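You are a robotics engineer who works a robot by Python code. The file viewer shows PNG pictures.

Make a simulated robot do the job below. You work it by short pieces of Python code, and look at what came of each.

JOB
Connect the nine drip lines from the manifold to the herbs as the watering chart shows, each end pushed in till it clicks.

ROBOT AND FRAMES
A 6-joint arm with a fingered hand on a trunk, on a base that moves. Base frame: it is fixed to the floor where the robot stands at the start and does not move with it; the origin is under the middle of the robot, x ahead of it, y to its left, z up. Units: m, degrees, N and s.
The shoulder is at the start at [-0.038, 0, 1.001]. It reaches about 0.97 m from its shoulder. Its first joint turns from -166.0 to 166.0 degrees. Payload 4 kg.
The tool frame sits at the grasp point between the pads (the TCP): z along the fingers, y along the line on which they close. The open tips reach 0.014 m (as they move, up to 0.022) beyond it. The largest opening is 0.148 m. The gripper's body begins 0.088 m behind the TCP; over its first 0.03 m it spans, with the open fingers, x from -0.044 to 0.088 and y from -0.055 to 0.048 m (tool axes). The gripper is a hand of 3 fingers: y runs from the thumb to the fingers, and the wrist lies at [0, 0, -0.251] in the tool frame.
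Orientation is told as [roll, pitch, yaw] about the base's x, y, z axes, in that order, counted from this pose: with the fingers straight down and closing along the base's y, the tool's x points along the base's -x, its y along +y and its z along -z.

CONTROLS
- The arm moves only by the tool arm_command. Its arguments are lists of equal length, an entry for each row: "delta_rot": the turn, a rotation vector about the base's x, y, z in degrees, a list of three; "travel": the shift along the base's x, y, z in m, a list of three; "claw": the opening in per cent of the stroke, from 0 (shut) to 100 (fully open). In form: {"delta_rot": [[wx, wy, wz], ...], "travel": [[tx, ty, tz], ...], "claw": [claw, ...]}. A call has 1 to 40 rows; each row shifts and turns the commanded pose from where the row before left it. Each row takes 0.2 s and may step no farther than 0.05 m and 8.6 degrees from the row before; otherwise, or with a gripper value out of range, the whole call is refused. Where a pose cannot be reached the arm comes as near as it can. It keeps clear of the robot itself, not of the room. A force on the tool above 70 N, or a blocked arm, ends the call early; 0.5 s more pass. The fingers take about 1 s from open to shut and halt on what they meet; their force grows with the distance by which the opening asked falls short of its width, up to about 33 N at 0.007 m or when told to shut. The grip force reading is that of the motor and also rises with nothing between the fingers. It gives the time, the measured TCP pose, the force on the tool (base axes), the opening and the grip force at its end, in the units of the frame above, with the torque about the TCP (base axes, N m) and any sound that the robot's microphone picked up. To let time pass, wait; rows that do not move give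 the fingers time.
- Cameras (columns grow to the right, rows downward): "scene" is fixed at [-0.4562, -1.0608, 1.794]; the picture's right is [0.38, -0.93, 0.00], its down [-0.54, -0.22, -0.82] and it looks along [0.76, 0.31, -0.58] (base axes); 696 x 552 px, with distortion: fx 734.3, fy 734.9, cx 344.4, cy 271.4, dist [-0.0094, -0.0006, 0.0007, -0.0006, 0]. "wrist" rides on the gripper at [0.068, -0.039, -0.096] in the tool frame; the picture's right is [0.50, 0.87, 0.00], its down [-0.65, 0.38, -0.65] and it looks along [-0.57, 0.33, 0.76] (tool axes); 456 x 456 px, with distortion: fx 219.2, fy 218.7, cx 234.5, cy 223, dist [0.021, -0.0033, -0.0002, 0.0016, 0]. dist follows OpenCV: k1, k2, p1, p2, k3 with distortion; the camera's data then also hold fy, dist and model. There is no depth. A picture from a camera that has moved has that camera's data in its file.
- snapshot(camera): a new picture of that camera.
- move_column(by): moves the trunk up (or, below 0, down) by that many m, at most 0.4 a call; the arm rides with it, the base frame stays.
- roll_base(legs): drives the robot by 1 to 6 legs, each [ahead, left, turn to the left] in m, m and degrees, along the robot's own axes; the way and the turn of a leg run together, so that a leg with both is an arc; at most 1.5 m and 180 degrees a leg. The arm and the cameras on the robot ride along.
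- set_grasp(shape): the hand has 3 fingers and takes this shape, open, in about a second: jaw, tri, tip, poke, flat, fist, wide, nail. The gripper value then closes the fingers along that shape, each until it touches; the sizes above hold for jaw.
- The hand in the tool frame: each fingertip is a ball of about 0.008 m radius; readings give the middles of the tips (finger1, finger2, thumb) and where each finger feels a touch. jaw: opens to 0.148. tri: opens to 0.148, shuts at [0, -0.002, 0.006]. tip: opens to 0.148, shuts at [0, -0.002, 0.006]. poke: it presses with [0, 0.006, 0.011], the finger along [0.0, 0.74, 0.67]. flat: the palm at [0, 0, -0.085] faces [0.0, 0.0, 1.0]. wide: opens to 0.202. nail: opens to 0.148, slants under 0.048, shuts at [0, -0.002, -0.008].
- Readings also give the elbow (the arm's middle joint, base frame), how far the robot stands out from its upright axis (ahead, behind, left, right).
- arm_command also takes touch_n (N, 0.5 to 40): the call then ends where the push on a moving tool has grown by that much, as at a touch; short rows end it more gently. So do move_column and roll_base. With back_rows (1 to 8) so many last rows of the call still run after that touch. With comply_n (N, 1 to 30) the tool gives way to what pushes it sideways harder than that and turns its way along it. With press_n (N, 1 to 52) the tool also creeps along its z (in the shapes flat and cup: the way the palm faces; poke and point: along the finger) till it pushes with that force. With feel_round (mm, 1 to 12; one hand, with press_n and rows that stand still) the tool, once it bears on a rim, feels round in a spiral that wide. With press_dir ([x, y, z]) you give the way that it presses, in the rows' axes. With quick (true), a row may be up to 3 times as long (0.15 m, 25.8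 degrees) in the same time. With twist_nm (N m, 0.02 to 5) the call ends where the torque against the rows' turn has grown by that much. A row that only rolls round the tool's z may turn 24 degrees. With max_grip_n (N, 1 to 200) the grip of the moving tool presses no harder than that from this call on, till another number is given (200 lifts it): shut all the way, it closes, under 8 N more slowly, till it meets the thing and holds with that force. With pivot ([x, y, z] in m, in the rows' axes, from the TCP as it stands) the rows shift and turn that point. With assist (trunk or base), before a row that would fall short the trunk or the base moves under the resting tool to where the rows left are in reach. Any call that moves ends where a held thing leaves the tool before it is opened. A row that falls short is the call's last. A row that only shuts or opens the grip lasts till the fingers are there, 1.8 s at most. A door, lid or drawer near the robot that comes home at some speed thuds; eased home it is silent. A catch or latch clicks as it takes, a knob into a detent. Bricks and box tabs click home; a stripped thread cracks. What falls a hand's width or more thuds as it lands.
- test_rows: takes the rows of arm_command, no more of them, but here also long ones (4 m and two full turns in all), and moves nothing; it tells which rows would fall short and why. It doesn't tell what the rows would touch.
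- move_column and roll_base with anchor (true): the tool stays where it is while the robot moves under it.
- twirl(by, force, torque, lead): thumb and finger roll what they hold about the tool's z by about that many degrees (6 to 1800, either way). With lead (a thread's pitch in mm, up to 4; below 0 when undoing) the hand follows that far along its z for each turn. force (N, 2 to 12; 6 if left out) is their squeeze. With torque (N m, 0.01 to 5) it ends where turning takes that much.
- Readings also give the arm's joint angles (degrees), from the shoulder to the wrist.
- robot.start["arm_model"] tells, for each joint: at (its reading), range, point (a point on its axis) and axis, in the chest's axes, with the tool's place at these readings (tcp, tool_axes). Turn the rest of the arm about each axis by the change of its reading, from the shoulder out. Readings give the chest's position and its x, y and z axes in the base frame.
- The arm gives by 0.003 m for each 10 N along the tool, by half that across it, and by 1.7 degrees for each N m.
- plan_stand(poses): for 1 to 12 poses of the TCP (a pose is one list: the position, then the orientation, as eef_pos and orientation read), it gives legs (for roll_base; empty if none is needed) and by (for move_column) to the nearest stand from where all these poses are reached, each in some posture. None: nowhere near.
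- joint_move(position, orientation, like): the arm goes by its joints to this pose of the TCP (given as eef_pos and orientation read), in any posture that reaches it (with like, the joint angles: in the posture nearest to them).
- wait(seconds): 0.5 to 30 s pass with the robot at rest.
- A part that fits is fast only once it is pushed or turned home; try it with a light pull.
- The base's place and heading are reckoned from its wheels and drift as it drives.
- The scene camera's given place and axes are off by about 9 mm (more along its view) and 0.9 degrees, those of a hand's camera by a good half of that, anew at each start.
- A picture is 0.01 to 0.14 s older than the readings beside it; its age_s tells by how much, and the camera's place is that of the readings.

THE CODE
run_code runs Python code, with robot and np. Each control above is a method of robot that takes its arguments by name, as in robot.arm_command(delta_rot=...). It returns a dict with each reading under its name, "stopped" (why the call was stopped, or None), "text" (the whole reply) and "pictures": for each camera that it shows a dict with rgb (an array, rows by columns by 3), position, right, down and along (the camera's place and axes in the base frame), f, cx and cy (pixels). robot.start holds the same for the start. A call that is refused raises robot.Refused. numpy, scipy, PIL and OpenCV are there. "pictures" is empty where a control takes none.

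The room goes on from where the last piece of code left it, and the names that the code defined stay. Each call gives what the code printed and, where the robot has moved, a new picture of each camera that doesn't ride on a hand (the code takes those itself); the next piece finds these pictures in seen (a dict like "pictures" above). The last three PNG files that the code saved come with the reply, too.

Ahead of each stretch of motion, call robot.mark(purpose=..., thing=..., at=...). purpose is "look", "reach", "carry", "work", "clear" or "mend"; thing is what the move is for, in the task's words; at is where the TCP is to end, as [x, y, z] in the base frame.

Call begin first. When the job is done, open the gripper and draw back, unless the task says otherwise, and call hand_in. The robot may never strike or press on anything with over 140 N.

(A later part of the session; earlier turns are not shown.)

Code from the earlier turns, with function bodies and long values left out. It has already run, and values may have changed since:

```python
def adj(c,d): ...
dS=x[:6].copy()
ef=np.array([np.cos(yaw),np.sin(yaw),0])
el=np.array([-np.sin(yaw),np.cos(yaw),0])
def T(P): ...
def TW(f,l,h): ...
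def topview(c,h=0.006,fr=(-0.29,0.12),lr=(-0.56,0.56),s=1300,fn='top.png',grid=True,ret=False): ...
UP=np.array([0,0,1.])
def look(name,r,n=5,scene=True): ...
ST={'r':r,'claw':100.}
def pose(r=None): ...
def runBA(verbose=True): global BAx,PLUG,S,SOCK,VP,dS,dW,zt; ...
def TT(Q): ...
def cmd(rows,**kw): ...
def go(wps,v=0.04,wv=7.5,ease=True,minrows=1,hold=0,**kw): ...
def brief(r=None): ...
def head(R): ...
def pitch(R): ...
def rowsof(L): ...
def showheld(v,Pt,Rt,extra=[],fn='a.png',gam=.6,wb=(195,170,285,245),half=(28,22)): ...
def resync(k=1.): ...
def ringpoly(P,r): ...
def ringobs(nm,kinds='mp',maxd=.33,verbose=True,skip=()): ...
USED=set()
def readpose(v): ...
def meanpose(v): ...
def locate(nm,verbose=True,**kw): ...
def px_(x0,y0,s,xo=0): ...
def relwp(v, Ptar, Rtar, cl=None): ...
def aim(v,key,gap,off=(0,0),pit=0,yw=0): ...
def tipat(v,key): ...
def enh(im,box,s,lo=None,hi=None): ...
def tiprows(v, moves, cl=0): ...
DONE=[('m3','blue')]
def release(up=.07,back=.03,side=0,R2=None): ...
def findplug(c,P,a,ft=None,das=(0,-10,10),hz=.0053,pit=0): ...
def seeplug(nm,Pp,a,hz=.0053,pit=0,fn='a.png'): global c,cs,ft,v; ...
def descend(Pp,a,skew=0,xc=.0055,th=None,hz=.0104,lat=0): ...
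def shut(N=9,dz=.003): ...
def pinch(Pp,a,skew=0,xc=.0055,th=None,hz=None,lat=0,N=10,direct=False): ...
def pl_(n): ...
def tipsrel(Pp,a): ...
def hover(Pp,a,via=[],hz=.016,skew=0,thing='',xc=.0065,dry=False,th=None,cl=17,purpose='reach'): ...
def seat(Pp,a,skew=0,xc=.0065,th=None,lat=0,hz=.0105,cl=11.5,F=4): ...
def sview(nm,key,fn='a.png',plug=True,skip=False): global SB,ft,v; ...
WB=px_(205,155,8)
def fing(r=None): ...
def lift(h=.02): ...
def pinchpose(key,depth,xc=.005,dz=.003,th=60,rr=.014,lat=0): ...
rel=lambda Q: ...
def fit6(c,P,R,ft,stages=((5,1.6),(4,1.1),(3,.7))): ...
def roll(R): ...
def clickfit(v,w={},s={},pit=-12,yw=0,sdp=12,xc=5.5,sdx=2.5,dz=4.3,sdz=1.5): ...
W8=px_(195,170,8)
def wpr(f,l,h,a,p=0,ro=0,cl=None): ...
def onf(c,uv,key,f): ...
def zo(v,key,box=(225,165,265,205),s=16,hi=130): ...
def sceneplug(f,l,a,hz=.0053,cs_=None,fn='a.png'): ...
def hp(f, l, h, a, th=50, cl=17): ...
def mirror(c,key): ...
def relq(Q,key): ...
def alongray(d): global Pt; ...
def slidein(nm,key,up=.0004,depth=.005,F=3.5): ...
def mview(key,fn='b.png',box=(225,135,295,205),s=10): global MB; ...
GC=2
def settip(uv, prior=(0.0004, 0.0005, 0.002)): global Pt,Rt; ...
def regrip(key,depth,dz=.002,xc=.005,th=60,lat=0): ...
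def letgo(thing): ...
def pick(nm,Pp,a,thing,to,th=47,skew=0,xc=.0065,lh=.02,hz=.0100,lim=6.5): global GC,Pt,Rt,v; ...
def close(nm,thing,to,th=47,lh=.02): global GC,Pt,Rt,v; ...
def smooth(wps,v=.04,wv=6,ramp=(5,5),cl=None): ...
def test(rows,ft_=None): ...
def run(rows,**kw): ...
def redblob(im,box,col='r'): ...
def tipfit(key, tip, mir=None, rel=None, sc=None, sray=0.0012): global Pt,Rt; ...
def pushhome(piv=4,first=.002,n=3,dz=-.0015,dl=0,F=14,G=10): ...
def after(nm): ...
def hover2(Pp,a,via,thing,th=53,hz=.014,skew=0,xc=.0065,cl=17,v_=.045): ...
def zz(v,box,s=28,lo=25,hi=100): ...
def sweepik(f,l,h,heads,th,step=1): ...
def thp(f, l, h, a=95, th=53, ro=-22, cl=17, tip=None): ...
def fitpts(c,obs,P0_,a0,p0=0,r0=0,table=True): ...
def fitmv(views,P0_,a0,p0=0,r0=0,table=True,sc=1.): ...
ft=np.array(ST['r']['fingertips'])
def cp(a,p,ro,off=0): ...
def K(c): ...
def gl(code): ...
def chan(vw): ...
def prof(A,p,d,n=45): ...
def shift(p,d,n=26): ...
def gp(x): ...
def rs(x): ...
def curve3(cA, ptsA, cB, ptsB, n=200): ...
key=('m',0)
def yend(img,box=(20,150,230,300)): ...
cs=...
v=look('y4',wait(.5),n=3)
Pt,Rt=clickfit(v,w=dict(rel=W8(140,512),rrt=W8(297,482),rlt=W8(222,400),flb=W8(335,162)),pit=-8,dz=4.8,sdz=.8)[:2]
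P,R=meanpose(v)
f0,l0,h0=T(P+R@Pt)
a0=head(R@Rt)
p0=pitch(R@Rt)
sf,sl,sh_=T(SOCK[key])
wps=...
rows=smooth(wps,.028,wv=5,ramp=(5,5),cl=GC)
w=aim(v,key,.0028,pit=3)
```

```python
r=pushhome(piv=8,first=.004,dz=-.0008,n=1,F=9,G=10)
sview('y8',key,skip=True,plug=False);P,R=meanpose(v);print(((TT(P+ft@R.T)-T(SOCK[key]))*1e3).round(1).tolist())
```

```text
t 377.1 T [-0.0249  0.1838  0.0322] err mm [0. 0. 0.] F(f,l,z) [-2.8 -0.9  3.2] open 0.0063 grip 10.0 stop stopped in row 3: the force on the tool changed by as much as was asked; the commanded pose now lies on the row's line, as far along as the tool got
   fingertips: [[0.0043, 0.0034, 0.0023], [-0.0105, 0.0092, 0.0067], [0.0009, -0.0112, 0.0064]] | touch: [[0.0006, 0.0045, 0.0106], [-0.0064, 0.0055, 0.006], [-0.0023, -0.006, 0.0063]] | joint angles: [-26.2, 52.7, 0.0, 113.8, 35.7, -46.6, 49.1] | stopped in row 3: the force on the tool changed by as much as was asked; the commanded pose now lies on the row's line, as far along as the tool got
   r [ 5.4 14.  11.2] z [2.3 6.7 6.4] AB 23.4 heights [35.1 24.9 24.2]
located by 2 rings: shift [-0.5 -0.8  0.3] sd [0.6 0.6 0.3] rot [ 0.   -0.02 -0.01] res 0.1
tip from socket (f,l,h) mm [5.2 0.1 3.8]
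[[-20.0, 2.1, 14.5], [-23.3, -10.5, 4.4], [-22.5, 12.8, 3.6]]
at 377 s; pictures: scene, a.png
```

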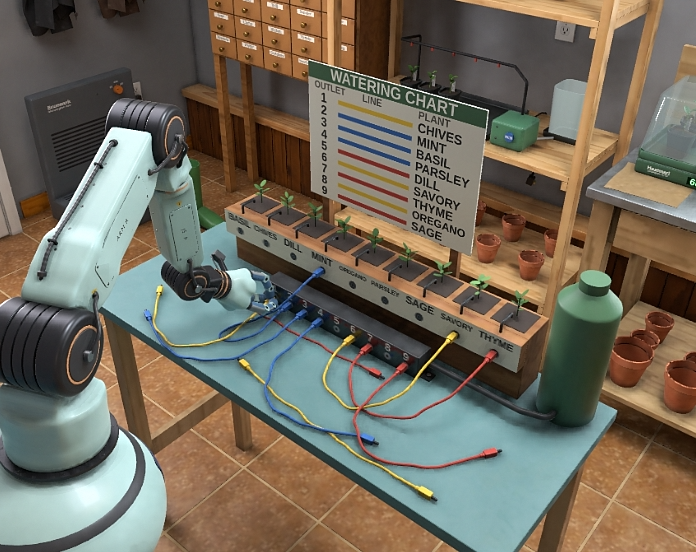

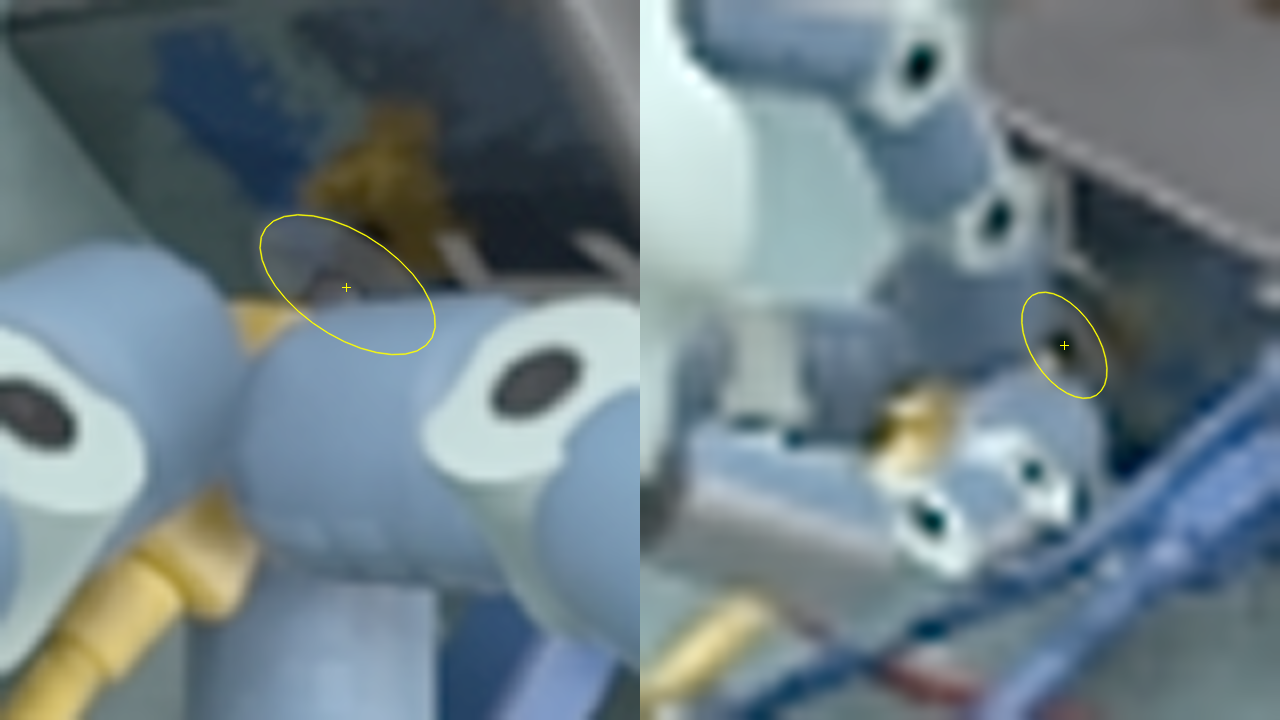

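```python
r=pushhome(piv=4,first=.003,dz=0.,dl=-.0008,n=4,F=15,G=11);after('y9')
```

```text
t 378.7 T [-0.0148  0.1847  0.0356] err mm [-3.7  3.   3.6] F(f,l,z) [-14.9   0.2   6.8] open 0.0074 grip 11.3 stop None
   fingertips: [[0.0019, 0.0021, 0.0014], [-0.0091, 0.0092, 0.0055], [0.0009, -0.0112, 0.0064]] | touch: [[-0.0019, 0.0043, 0.0084], [-0.007, 0.0045, 0.0059], [-0.0017, -0.0066, 0.0054]] | joint angles: [-26.2, 54.4, 0.0, 112.5, 34.6, -50.3, 50.1] | heard: snap
   r [ 2.7 12.9 11.2] z [1.4 5.5 6.4] AB 22.7 heights [37.1 30.2 27.8]
located by 2 rings: shift [-0.5 -1.   0.5] sd [0.6 0.7 0.2] rot [ 0.12 -0.05 -0.01] res 0.2
tip from socket (f,l,h) mm [15.1  0.6  7. ]
tips rel socket [[-13.0, 2.6, 14.5], [-13.6, -9.2, 7.5], [-12.5, 13.4, 5.2]]
at 379 s; pictures: scene, a.png, top.png
```

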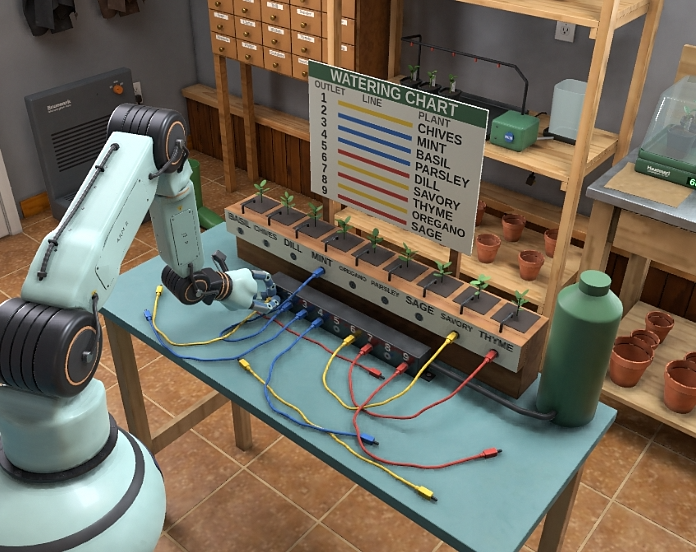

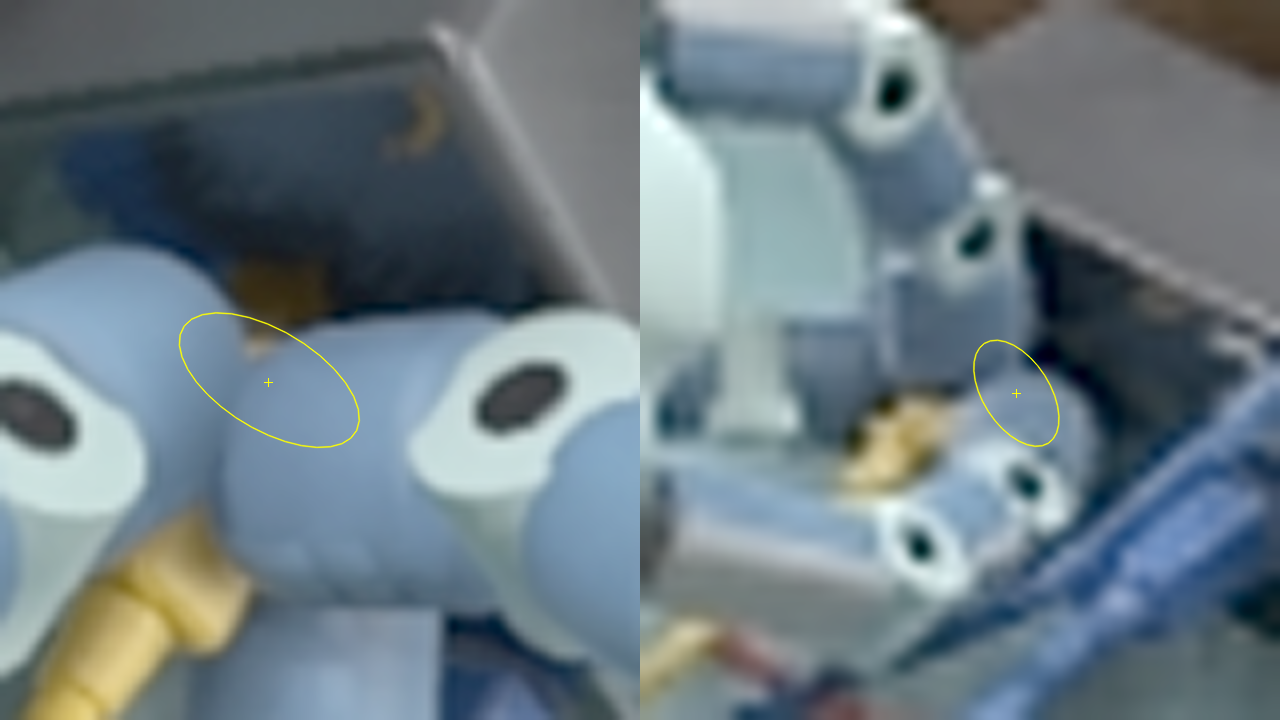

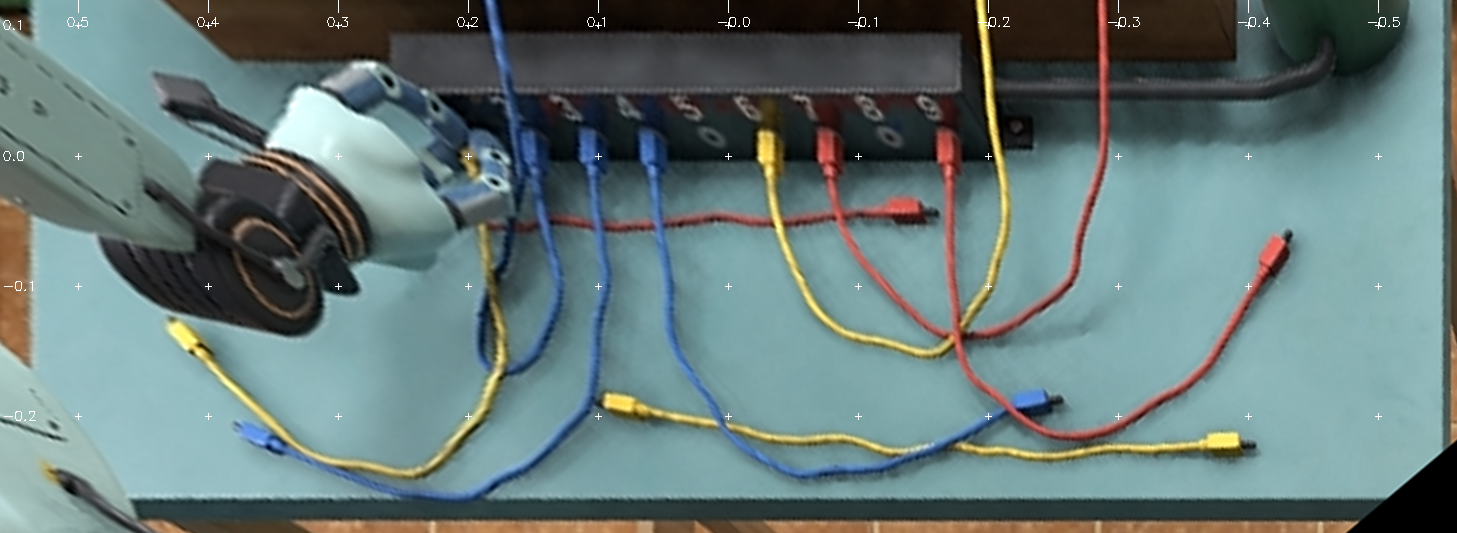

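```python
USED.add(key);DONE.append('outlet 1 yellow')
Pp=TW(-.0485,.3295,.0053);a=90
letgo('yellow drip line end in outlet 1')
if hover2(Pp,a,[hp(-.055,.205,.065,10,54),hp(-.06,.275,.08,55,53)],'red drip line, left end',th=52):
    Pp,a=seeplug('r1',Pp,a);tipsrel(Pp,a);topview(cs)
```

```text
t 379.9 T [-0.0249  0.1825  0.0311] err mm [ 2.9 -1.4 -0.9] F(f,l,z) [-1.1 -0.8 -0.8] open 0.0266 grip 0.1 stop None
   fingertips: [[0.0182, 0.0116, 0.0055], [-0.0186, 0.0103, 0.0068], [-0.0001, -0.0197, 0.0064]] | touch: [[0.0236, 0.0107, 0.0119], -, -] | joint angles: [-26.6, 54.3, 0.0, 114.6, 34.0, -52.3, 51.6]
   r [21.6 21.3 19.7] z [5.5 6.8 6.4] AB 35.2 heights [45.9 18.7 18.9]
rows 15 min [ -26.   43.    0.   82. -105.  -52.   53.] max [-11.  62.   0. 124.  29. -41. 103.] step 12.8 {'man': (12.6, 'f12', 1), 'table': (13.5, 'f22', 15)}
every row is in reach
t 383.3 T [-0.0458  0.324   0.0349] err mm [ 1.8 -1.8  0.8] F(f,l,z) [ 0.5 -0.3 -0.8] open 0.0257 grip 0.1 stop None
   fingertips: [[0.0178, 0.0112, 0.006], [-0.018, 0.0095, 0.0055], [-0.0001, -0.0197, 0.0064]] | joint angles: [-12.1, 61.6, 0.0, 81.6, -104.5, -51.9, 101.5]
   r [21.  20.4 19.7] z [6.  5.5 6.4] AB 34.3 heights [47.8 22.7 23.5]
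plug [-0.0482  0.3301  0.0053] head 91.4 e 7.6 shift [0.3 0.6 0. ]
tips rel plug [[11.4, -3.9, 42.5], [-9.0, -19.3, 17.4], [-6.7, 14.9, 18.2]]
at 383 s; pictures: scene, a.png, top.png
```

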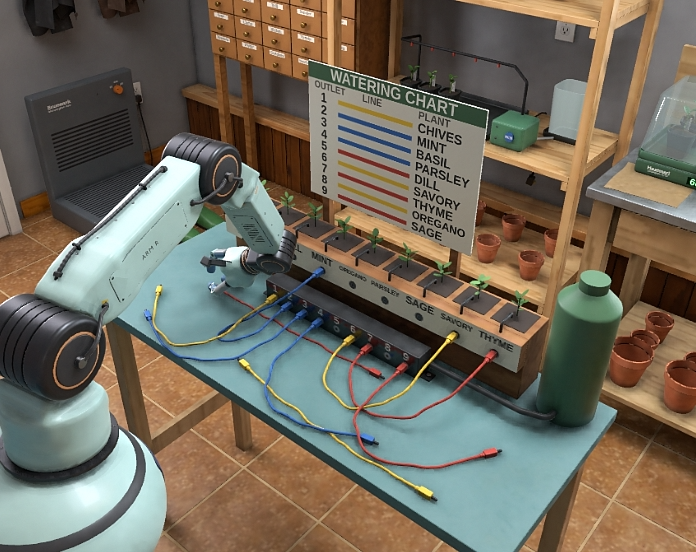

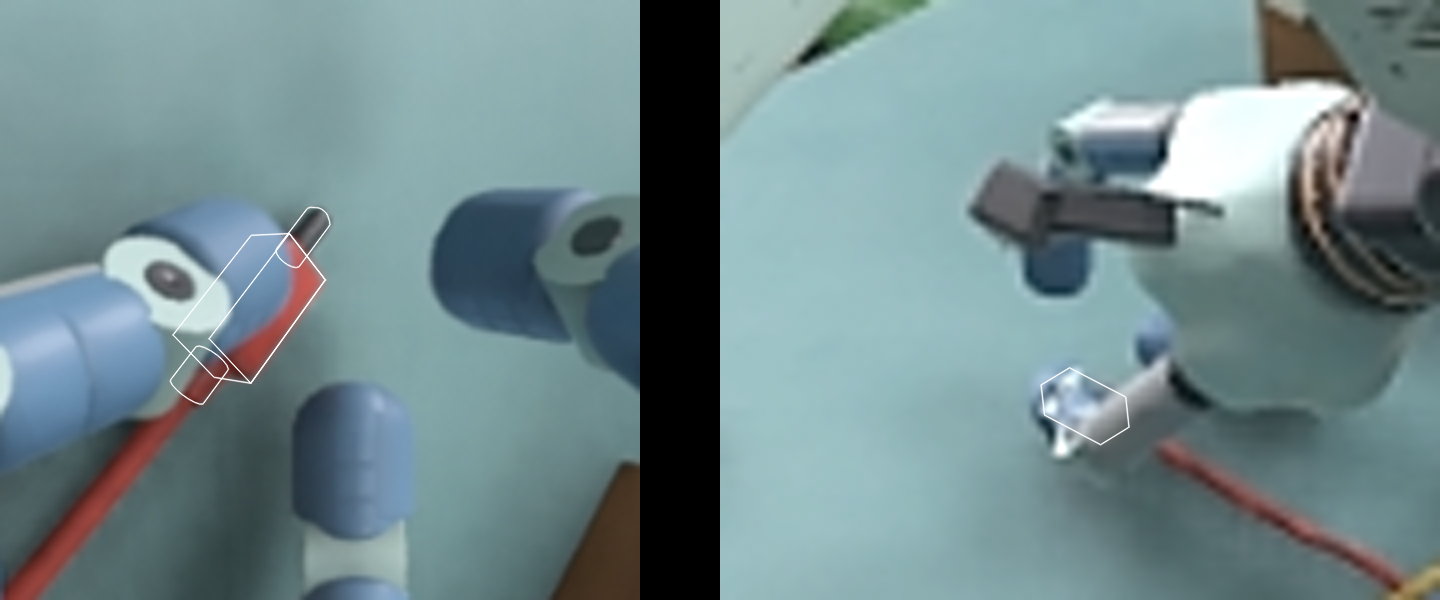

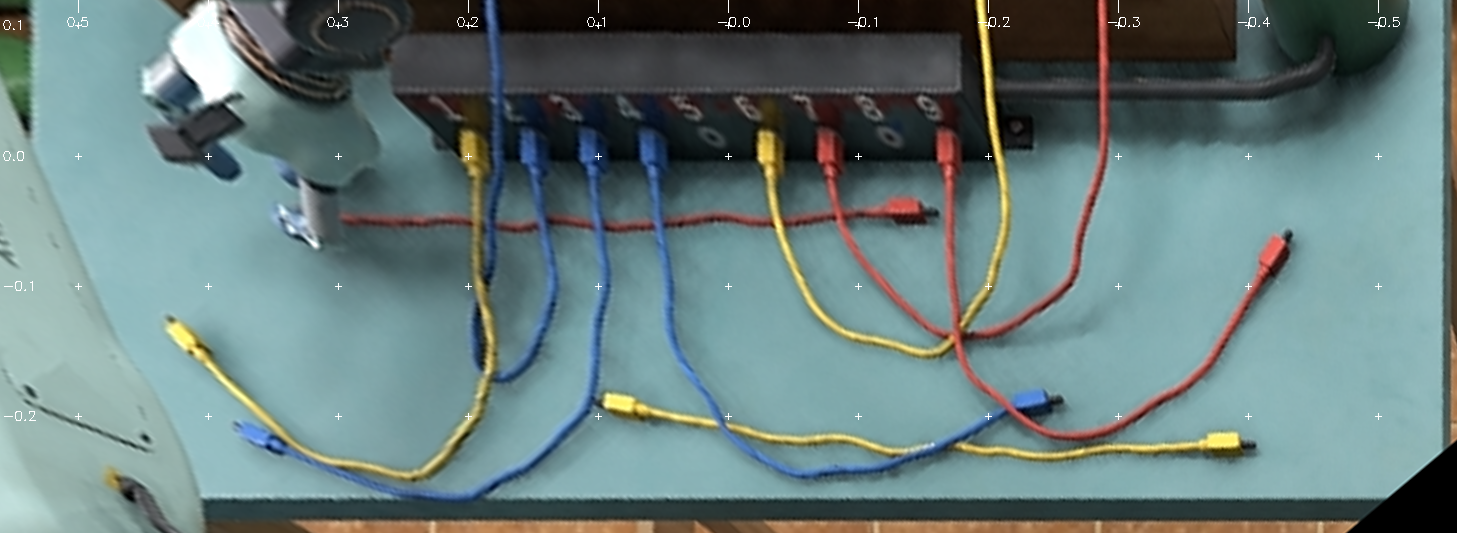

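```python
key=('m',4)
def halferr(Pp,k=.5):
    e_=pose(ST['r'])[0]-ST['cmd'][0];e_[2]=0;return Pp+k*e_
pick('r2',halferr(Pp),a,'red drip line to outlet 5',key,th=52)
```

```text
t 385.7 T [-0.0478  0.3237  0.0203] err mm [0. 0. 0.] F(f,l,z) [0.1 0.3 3.7] open 0.019 grip 0.1 stop None
   fingertips: [[0.0156, 0.0076, 0.0054], [-0.0138, 0.0088, 0.0056], [0.0001, -0.017, 0.0051]] | touch: [-, [-0.0223, 0.0077, 0.0102], [-0.0051, -0.0181, 0.0156]] | joint angles: [-12.0, 63.9, 0.0, 79.4, -105.5, -52.7, 101.1]
   r [17.3 16.4 17. ] z [5.4 5.6 5.1] AB 29.3 heights [30.7 10.6 10.9]
tips rel plug [[10.0, 1.8, 24.7], [-5.1, -13.5, 4.7], [-6.0, 15.8, 4.9]]
t 386.8 T [-0.0489  0.325   0.0172] err mm [-0.7  1.6 -0.9] F(f,l,z) [-1.8 -0.4  4.2] open 0.0131 grip 5.2 stop None
   fingertips: [[0.0055, 0.0028, 0.0029], [-0.0113, 0.0082, 0.005], [-0.0005, -0.0118, 0.0049]] | touch: [-, [-0.0075, 0.0047, 0.0047], [-0.0039, -0.01, 0.0084]] | joint angles: [-12.1, 64.2, 0.0, 79.4, -105.4, -52.6, 101.0]
   r [ 6.2 14.  11.8] z [2.9 5.  4.9] AB 22.7 heights [20.3  9.4  9.4]
t 388.0 T [-0.0471  0.3251  0.0364] err mm [ 1.1  1.1 -1.7] F(f,l,z) [-0.2 -0.5 -1. ] open 0.0112 grip 2.6 stop None
   fingertips: [[0.0079, 0.0041, 0.0034], [-0.0125, 0.0076, 0.0067], [0.0005, -0.0134, 0.0059]] | touch: [-, [-0.0097, 0.0014, 0.0062], [-0.0023, -0.0076, 0.0061]] | joint angles: [-12.1, 61.6, 0.0, 80.9, -106.1, -52.7, 102.1]
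   r [ 8.9 14.6 13.4] z [3.4 6.7 5.9] AB 24.7 heights [41.3 26.5 28.1]
fit e 10.4 [-0.2526 -0.2307] in hand [ 7.3 -2.2 -4.1] rpy [ 0.7  2.7 -2.4] tips [  2.7   2.4  18.9  -4.5 -11.1   4.5  -5.6  13.6   5.8]
held at [-0.0449  0.3302  0.0218] head 89.0 pitch 2.4 roll 1.0
at 388 s; pictures: scene, a.png
```

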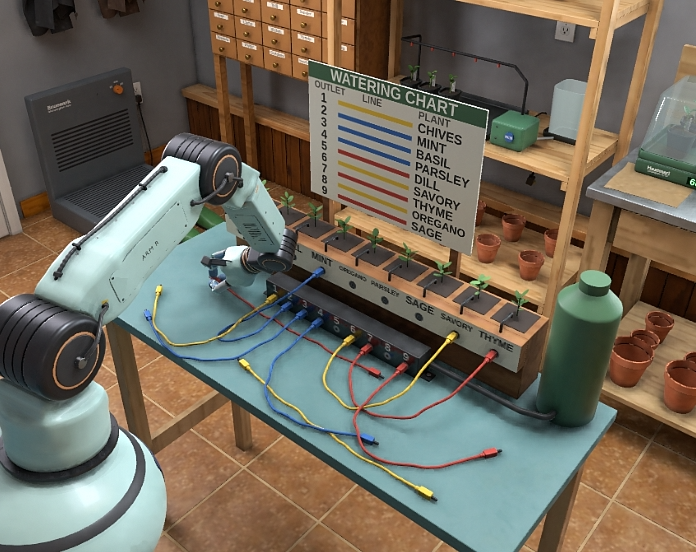

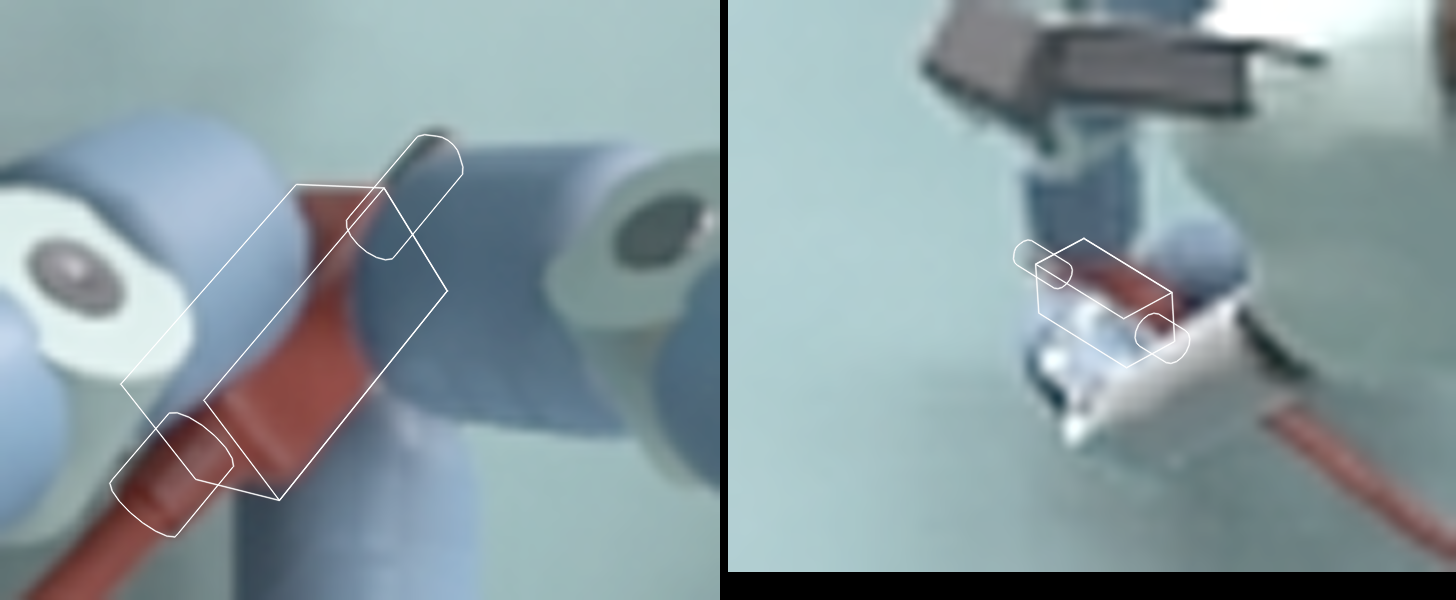

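```python
resync()
wps=[wpr(-.041,.42,.028,90,1),wpr(-.041,.58,.04,87,2),wpr(-.043,.645,.11,76,9),wpr(-.046,.645,.22,66,17)]
rows=smooth(wps,.026,wv=5,ramp=(4,3),cl=GC)
if test(rows):
    robot.mark(purpose='carry',thing='draw the red drip line out from under the others, to outlet 5',at=list(wps[-1][0]));run(rows,max_grip_n=7)
    v=look('r3',ST['r'],n=3);showheld(v,Pt,Rt);topview(adj(v['s'],dS))
```

```text
rows 21 min [ -42.   53.    0.   48. -112.  -53.  103.] max [-13.  74.   0.  80. -62. -25. 136.] step 9.0 {'table': (17.4, 'f22', 1)}
every row is in reach
t 392.5 T [-0.0543  0.6384  0.2332] err mm [-2.4  2.2  1.2] F(f,l,z) [-1.   1.2 -0.2] open 0.0106 grip 3.2 stop None
   fingertips: [[0.0079, 0.0041, 0.0034], [-0.012, 0.0084, 0.0061], [0.0005, -0.0134, 0.0059]] | touch: [-, [-0.0091, 0.0034, 0.0054], [-0.003, -0.0081, 0.0058]] | joint angles: [-42.5, 52.7, 0.0, 73.0, -61.2, -24.9, 103.5]
   r [ 8.9 14.6 13.4] z [3.4 6.1 5.9] AB 25.1 heights [240.  225.2 225. ]
held at [-0.0481  0.6463  0.2208] head 66.0 pitch 16.7 roll -0.3
at 393 s; pictures: scene, a.png, top.png
```

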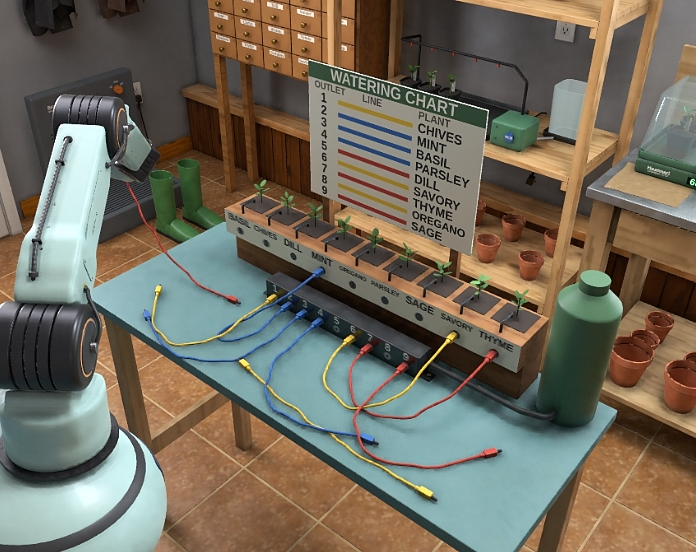

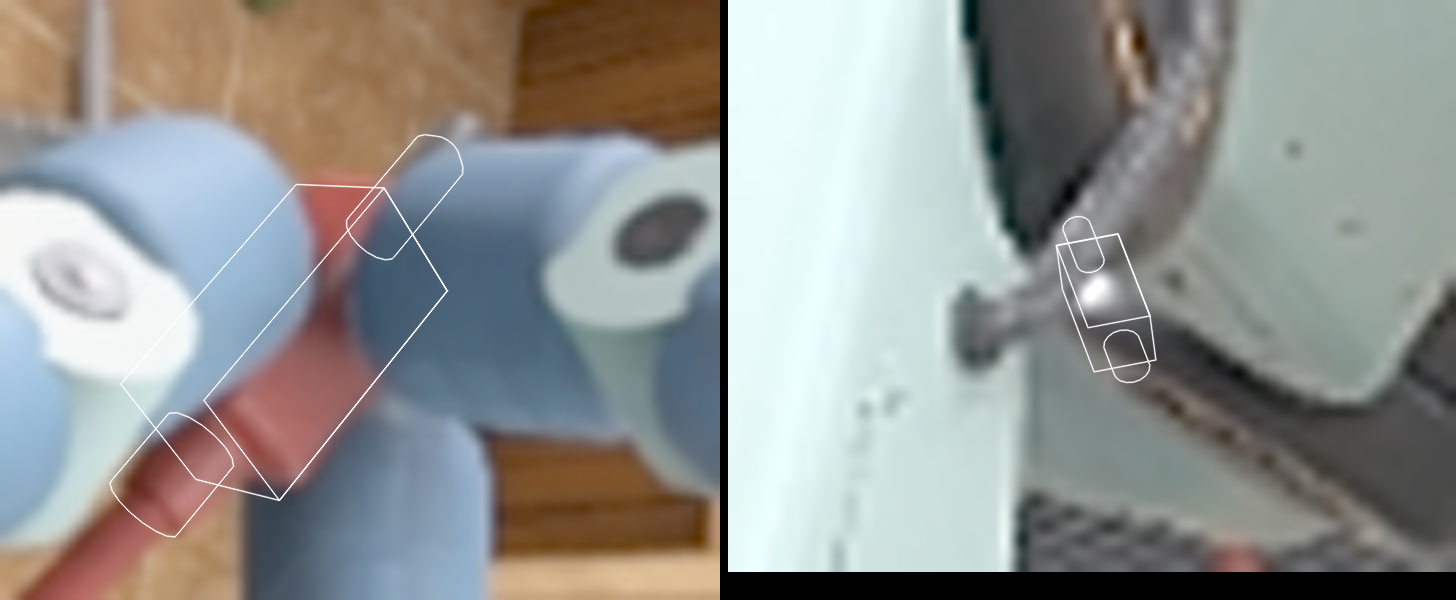

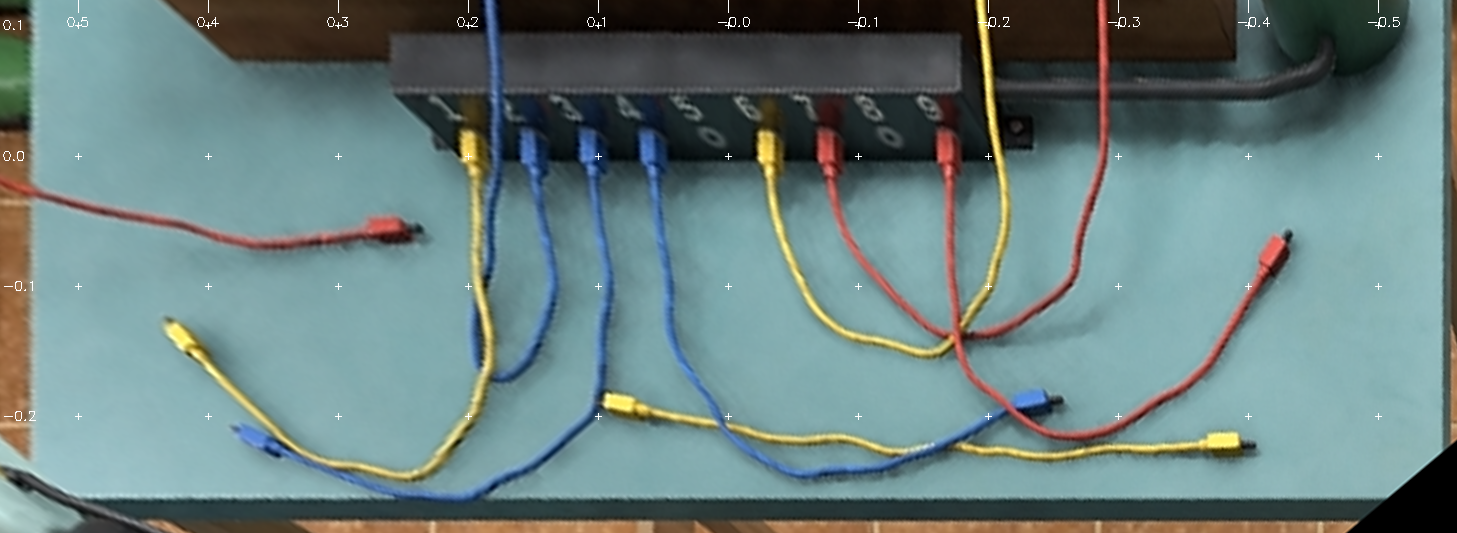

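```python
resync();sf,sl,sh_=T(SOCK[key])
wps=[wpr(-.046,.605,.35,54,25),wpr(-.044,.54,.435,44,30),wpr(-.042,.47,.482,36,32),wpr(-.040,.40,.486,29,32),wpr(-.042,.32,.468,22,30),wpr(-.06,.22,.40,14,24),wpr(-.08,.12,.28,7,15),wpr(-.085,.04,.15,1,7),wpr(-.06,.006,.062,0,3),wpr(sf-.034,sl,sh_-.001,0,1)]
rows=smooth(wps,.027,wv=5,ramp=(3,5),cl=GC)
if test(rows):
    robot.mark(purpose='carry',thing='red drip line to outlet 5',at=list(wps[-1][0]));run(rows)
    sview('r4',key);mview(key);topview(adj(v['s'],dS))
```

```text
rows 42 min [-45.   2.   0.  73. -59. -54.  39.] max [  1.  52.   0. 143.  22. -24. 102.] step 7.0 {'table': (16.0, 'f22', 42), 'man': (23.0, 'f12', 42)}
every row is in reach
t 402.0 T [-0.0379 -0.0001  0.0349] err mm [ 1.3 -2.3  0.2] F(f,l,z) [0.  0.  0.5] open 0.0107 grip 3.4 stop None
   fingertips: [[0.0076, 0.0042, 0.0029], [-0.012, 0.0084, 0.0061], [0.0005, -0.0134, 0.0059]] | touch: [-, [-0.009, 0.0037, 0.0062], [-0.0027, -0.0078, 0.006]] | joint angles: [2.0, 49.5, 0.0, 124.4, -4.9, -50.5, 60.9]
   r [ 8.7 14.6 13.4] z [2.9 6.1 5.9] AB 25.1 heights [39.8 26.2 26.4]
located by 3 rings: shift [-0.2 -0.8  0.2] sd [0.3 0.3 0.4] rot [ 0.    0.02 -0.04] res 0.4
tip from socket (f,l,h) mm [-9.7 -3.  -1.4]
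at 402 s; pictures: scene, a.png, b.png, top.png
```

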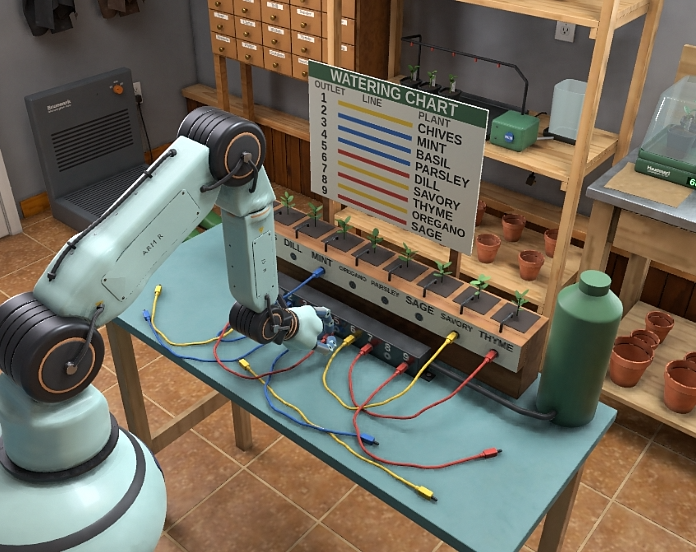

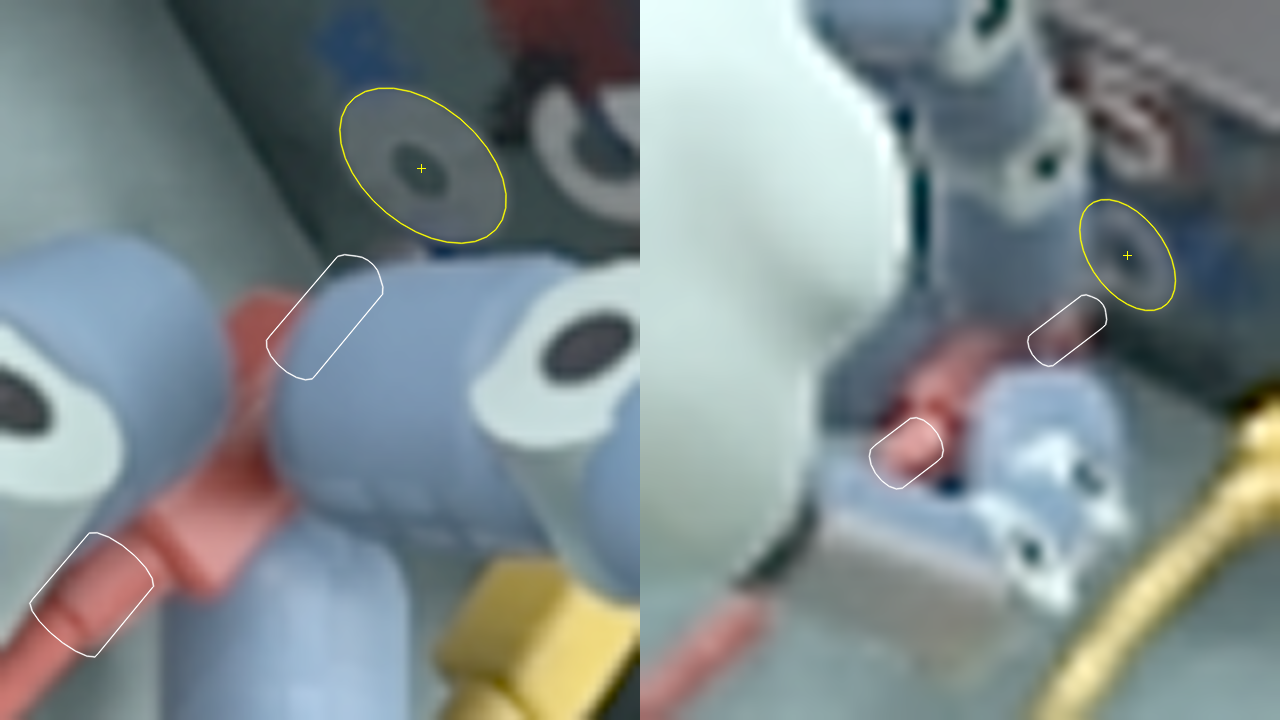

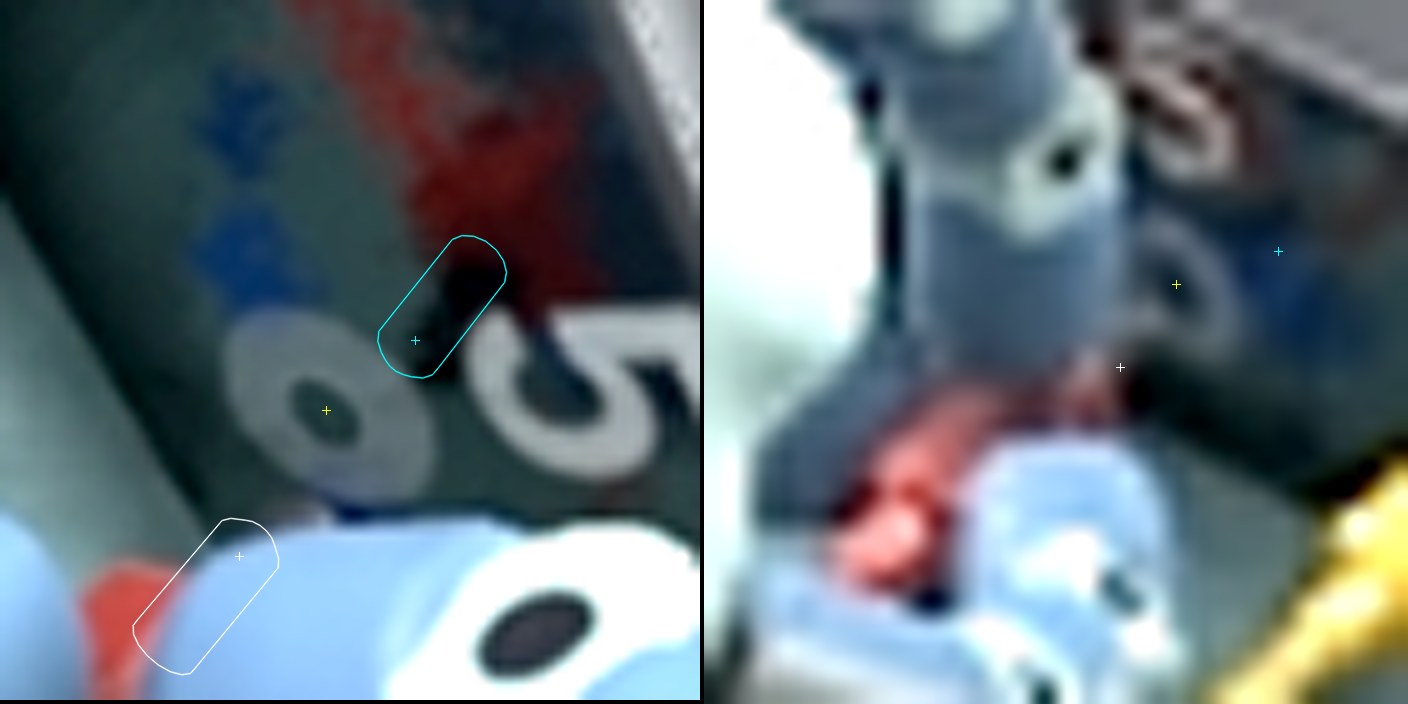

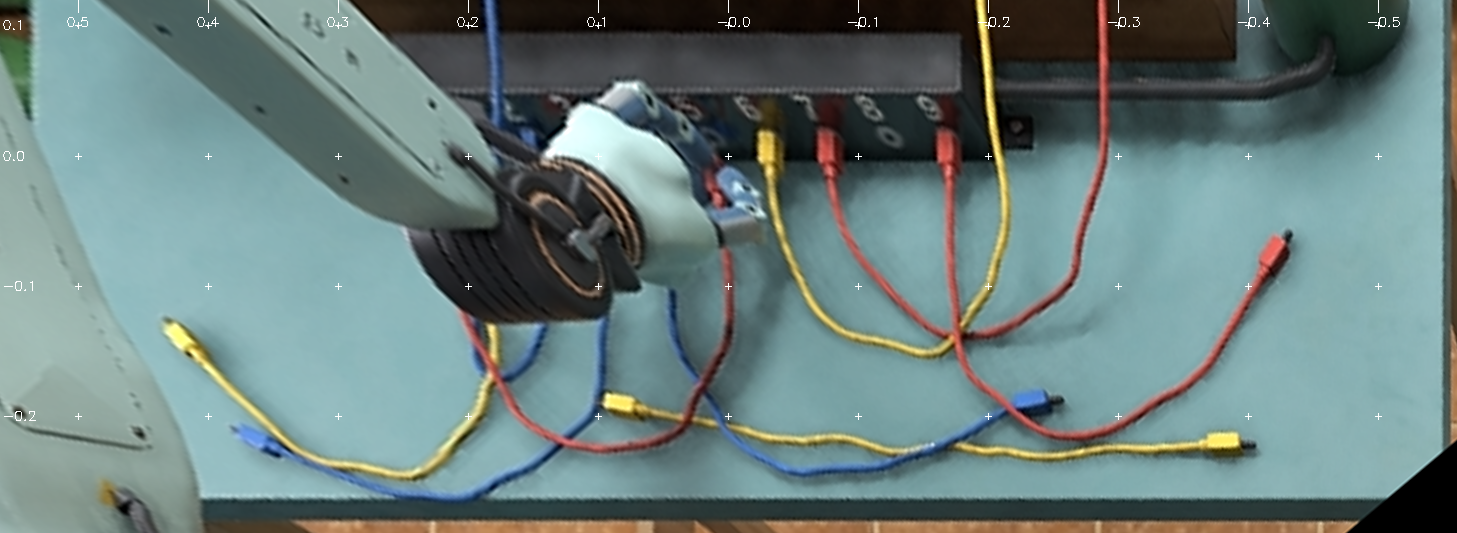

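```python
Pt,Rt=clickfit(v,w=dict(tip=MB(303,536),rel=WB(68,622),rrt=WB(218,595),rlt=WB(150,505),flb=WB(252,290)),pit=-3,dz=4.5,sdz=.8)[:2];tipat(v,key)
tipfit(key,MB(303,536),mir=MB(433,350),rel=WB(68,622));mview(key)
```

```text
xc,lat,dz,yaw,pitch,roll [ 5.4 -0.9  4.1 -1.6  3.9  0.6] res [-0.   0.  -0.5 -0.3  0.6  0.1 -0.9 -0.   1.6 -1.6 -0.6  0.8 -1.   0.5  1.   0.2]
tip from socket (f,l,h) mm [-8.3 -2.5  3.5]
shift [ 0.3 -0.3 -0.6] pitch down, yaw [-0.3 -0.1] res [ 0.2 -0.5 -0.8 -0.1 -0.  -1.2  0.   2.1  0.1  1.7 -1.9] head 0.7 pitch 8.1
tip from socket (f,l,h) mm [-7.9 -2.8  3.1]
at 402 s; pictures: b.png
```

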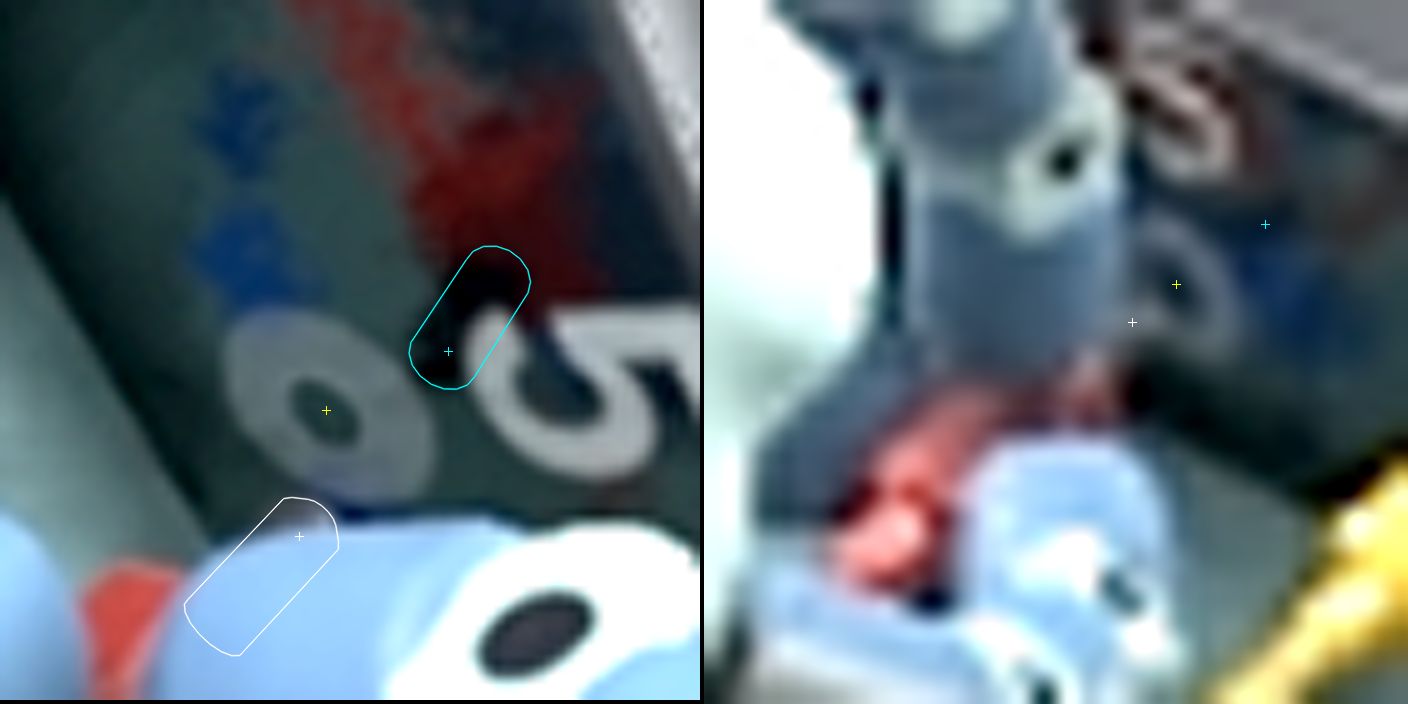

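```python
alongray(.0004)
w=aim(v,key,.0028,pit=3.5)
r=go([(w[0],w[1],GC)],v=.004,wv=3);brief();fing()
sview('r5',key);mview(key)
```

```text
t 402.9 T [-0.0341  0.0056  0.0325] err mm [ 0.1  0.5 -1.7] F(f,l,z) [-0.   0.1 -0.5] open 0.0107 grip 3.2 stop None
   fingertips: [[0.0076, 0.0042, 0.0029], [-0.012, 0.0084, 0.0061], [0.0005, -0.0134, 0.0059]] | touch: [-, [-0.0092, 0.0026, 0.0067], [-0.0028, -0.0077, 0.0061]] | joint angles: [0.9, 47.5, 0.0, 122.2, -3.8, -41.7, 61.5]
   r [ 8.7 14.6 13.4] z [2.9 6.1 5.9] AB 25.1 heights [36.8 23.7 24. ]
located by 0 rings: shift [0. 0. 0.] sd [1.5 1.5 1.5] rot [0. 0. 0.] res None
tip from socket (f,l,h) mm [-3.2  3.4 -1.1]
at 403 s; pictures: scene, a.png, b.png
```

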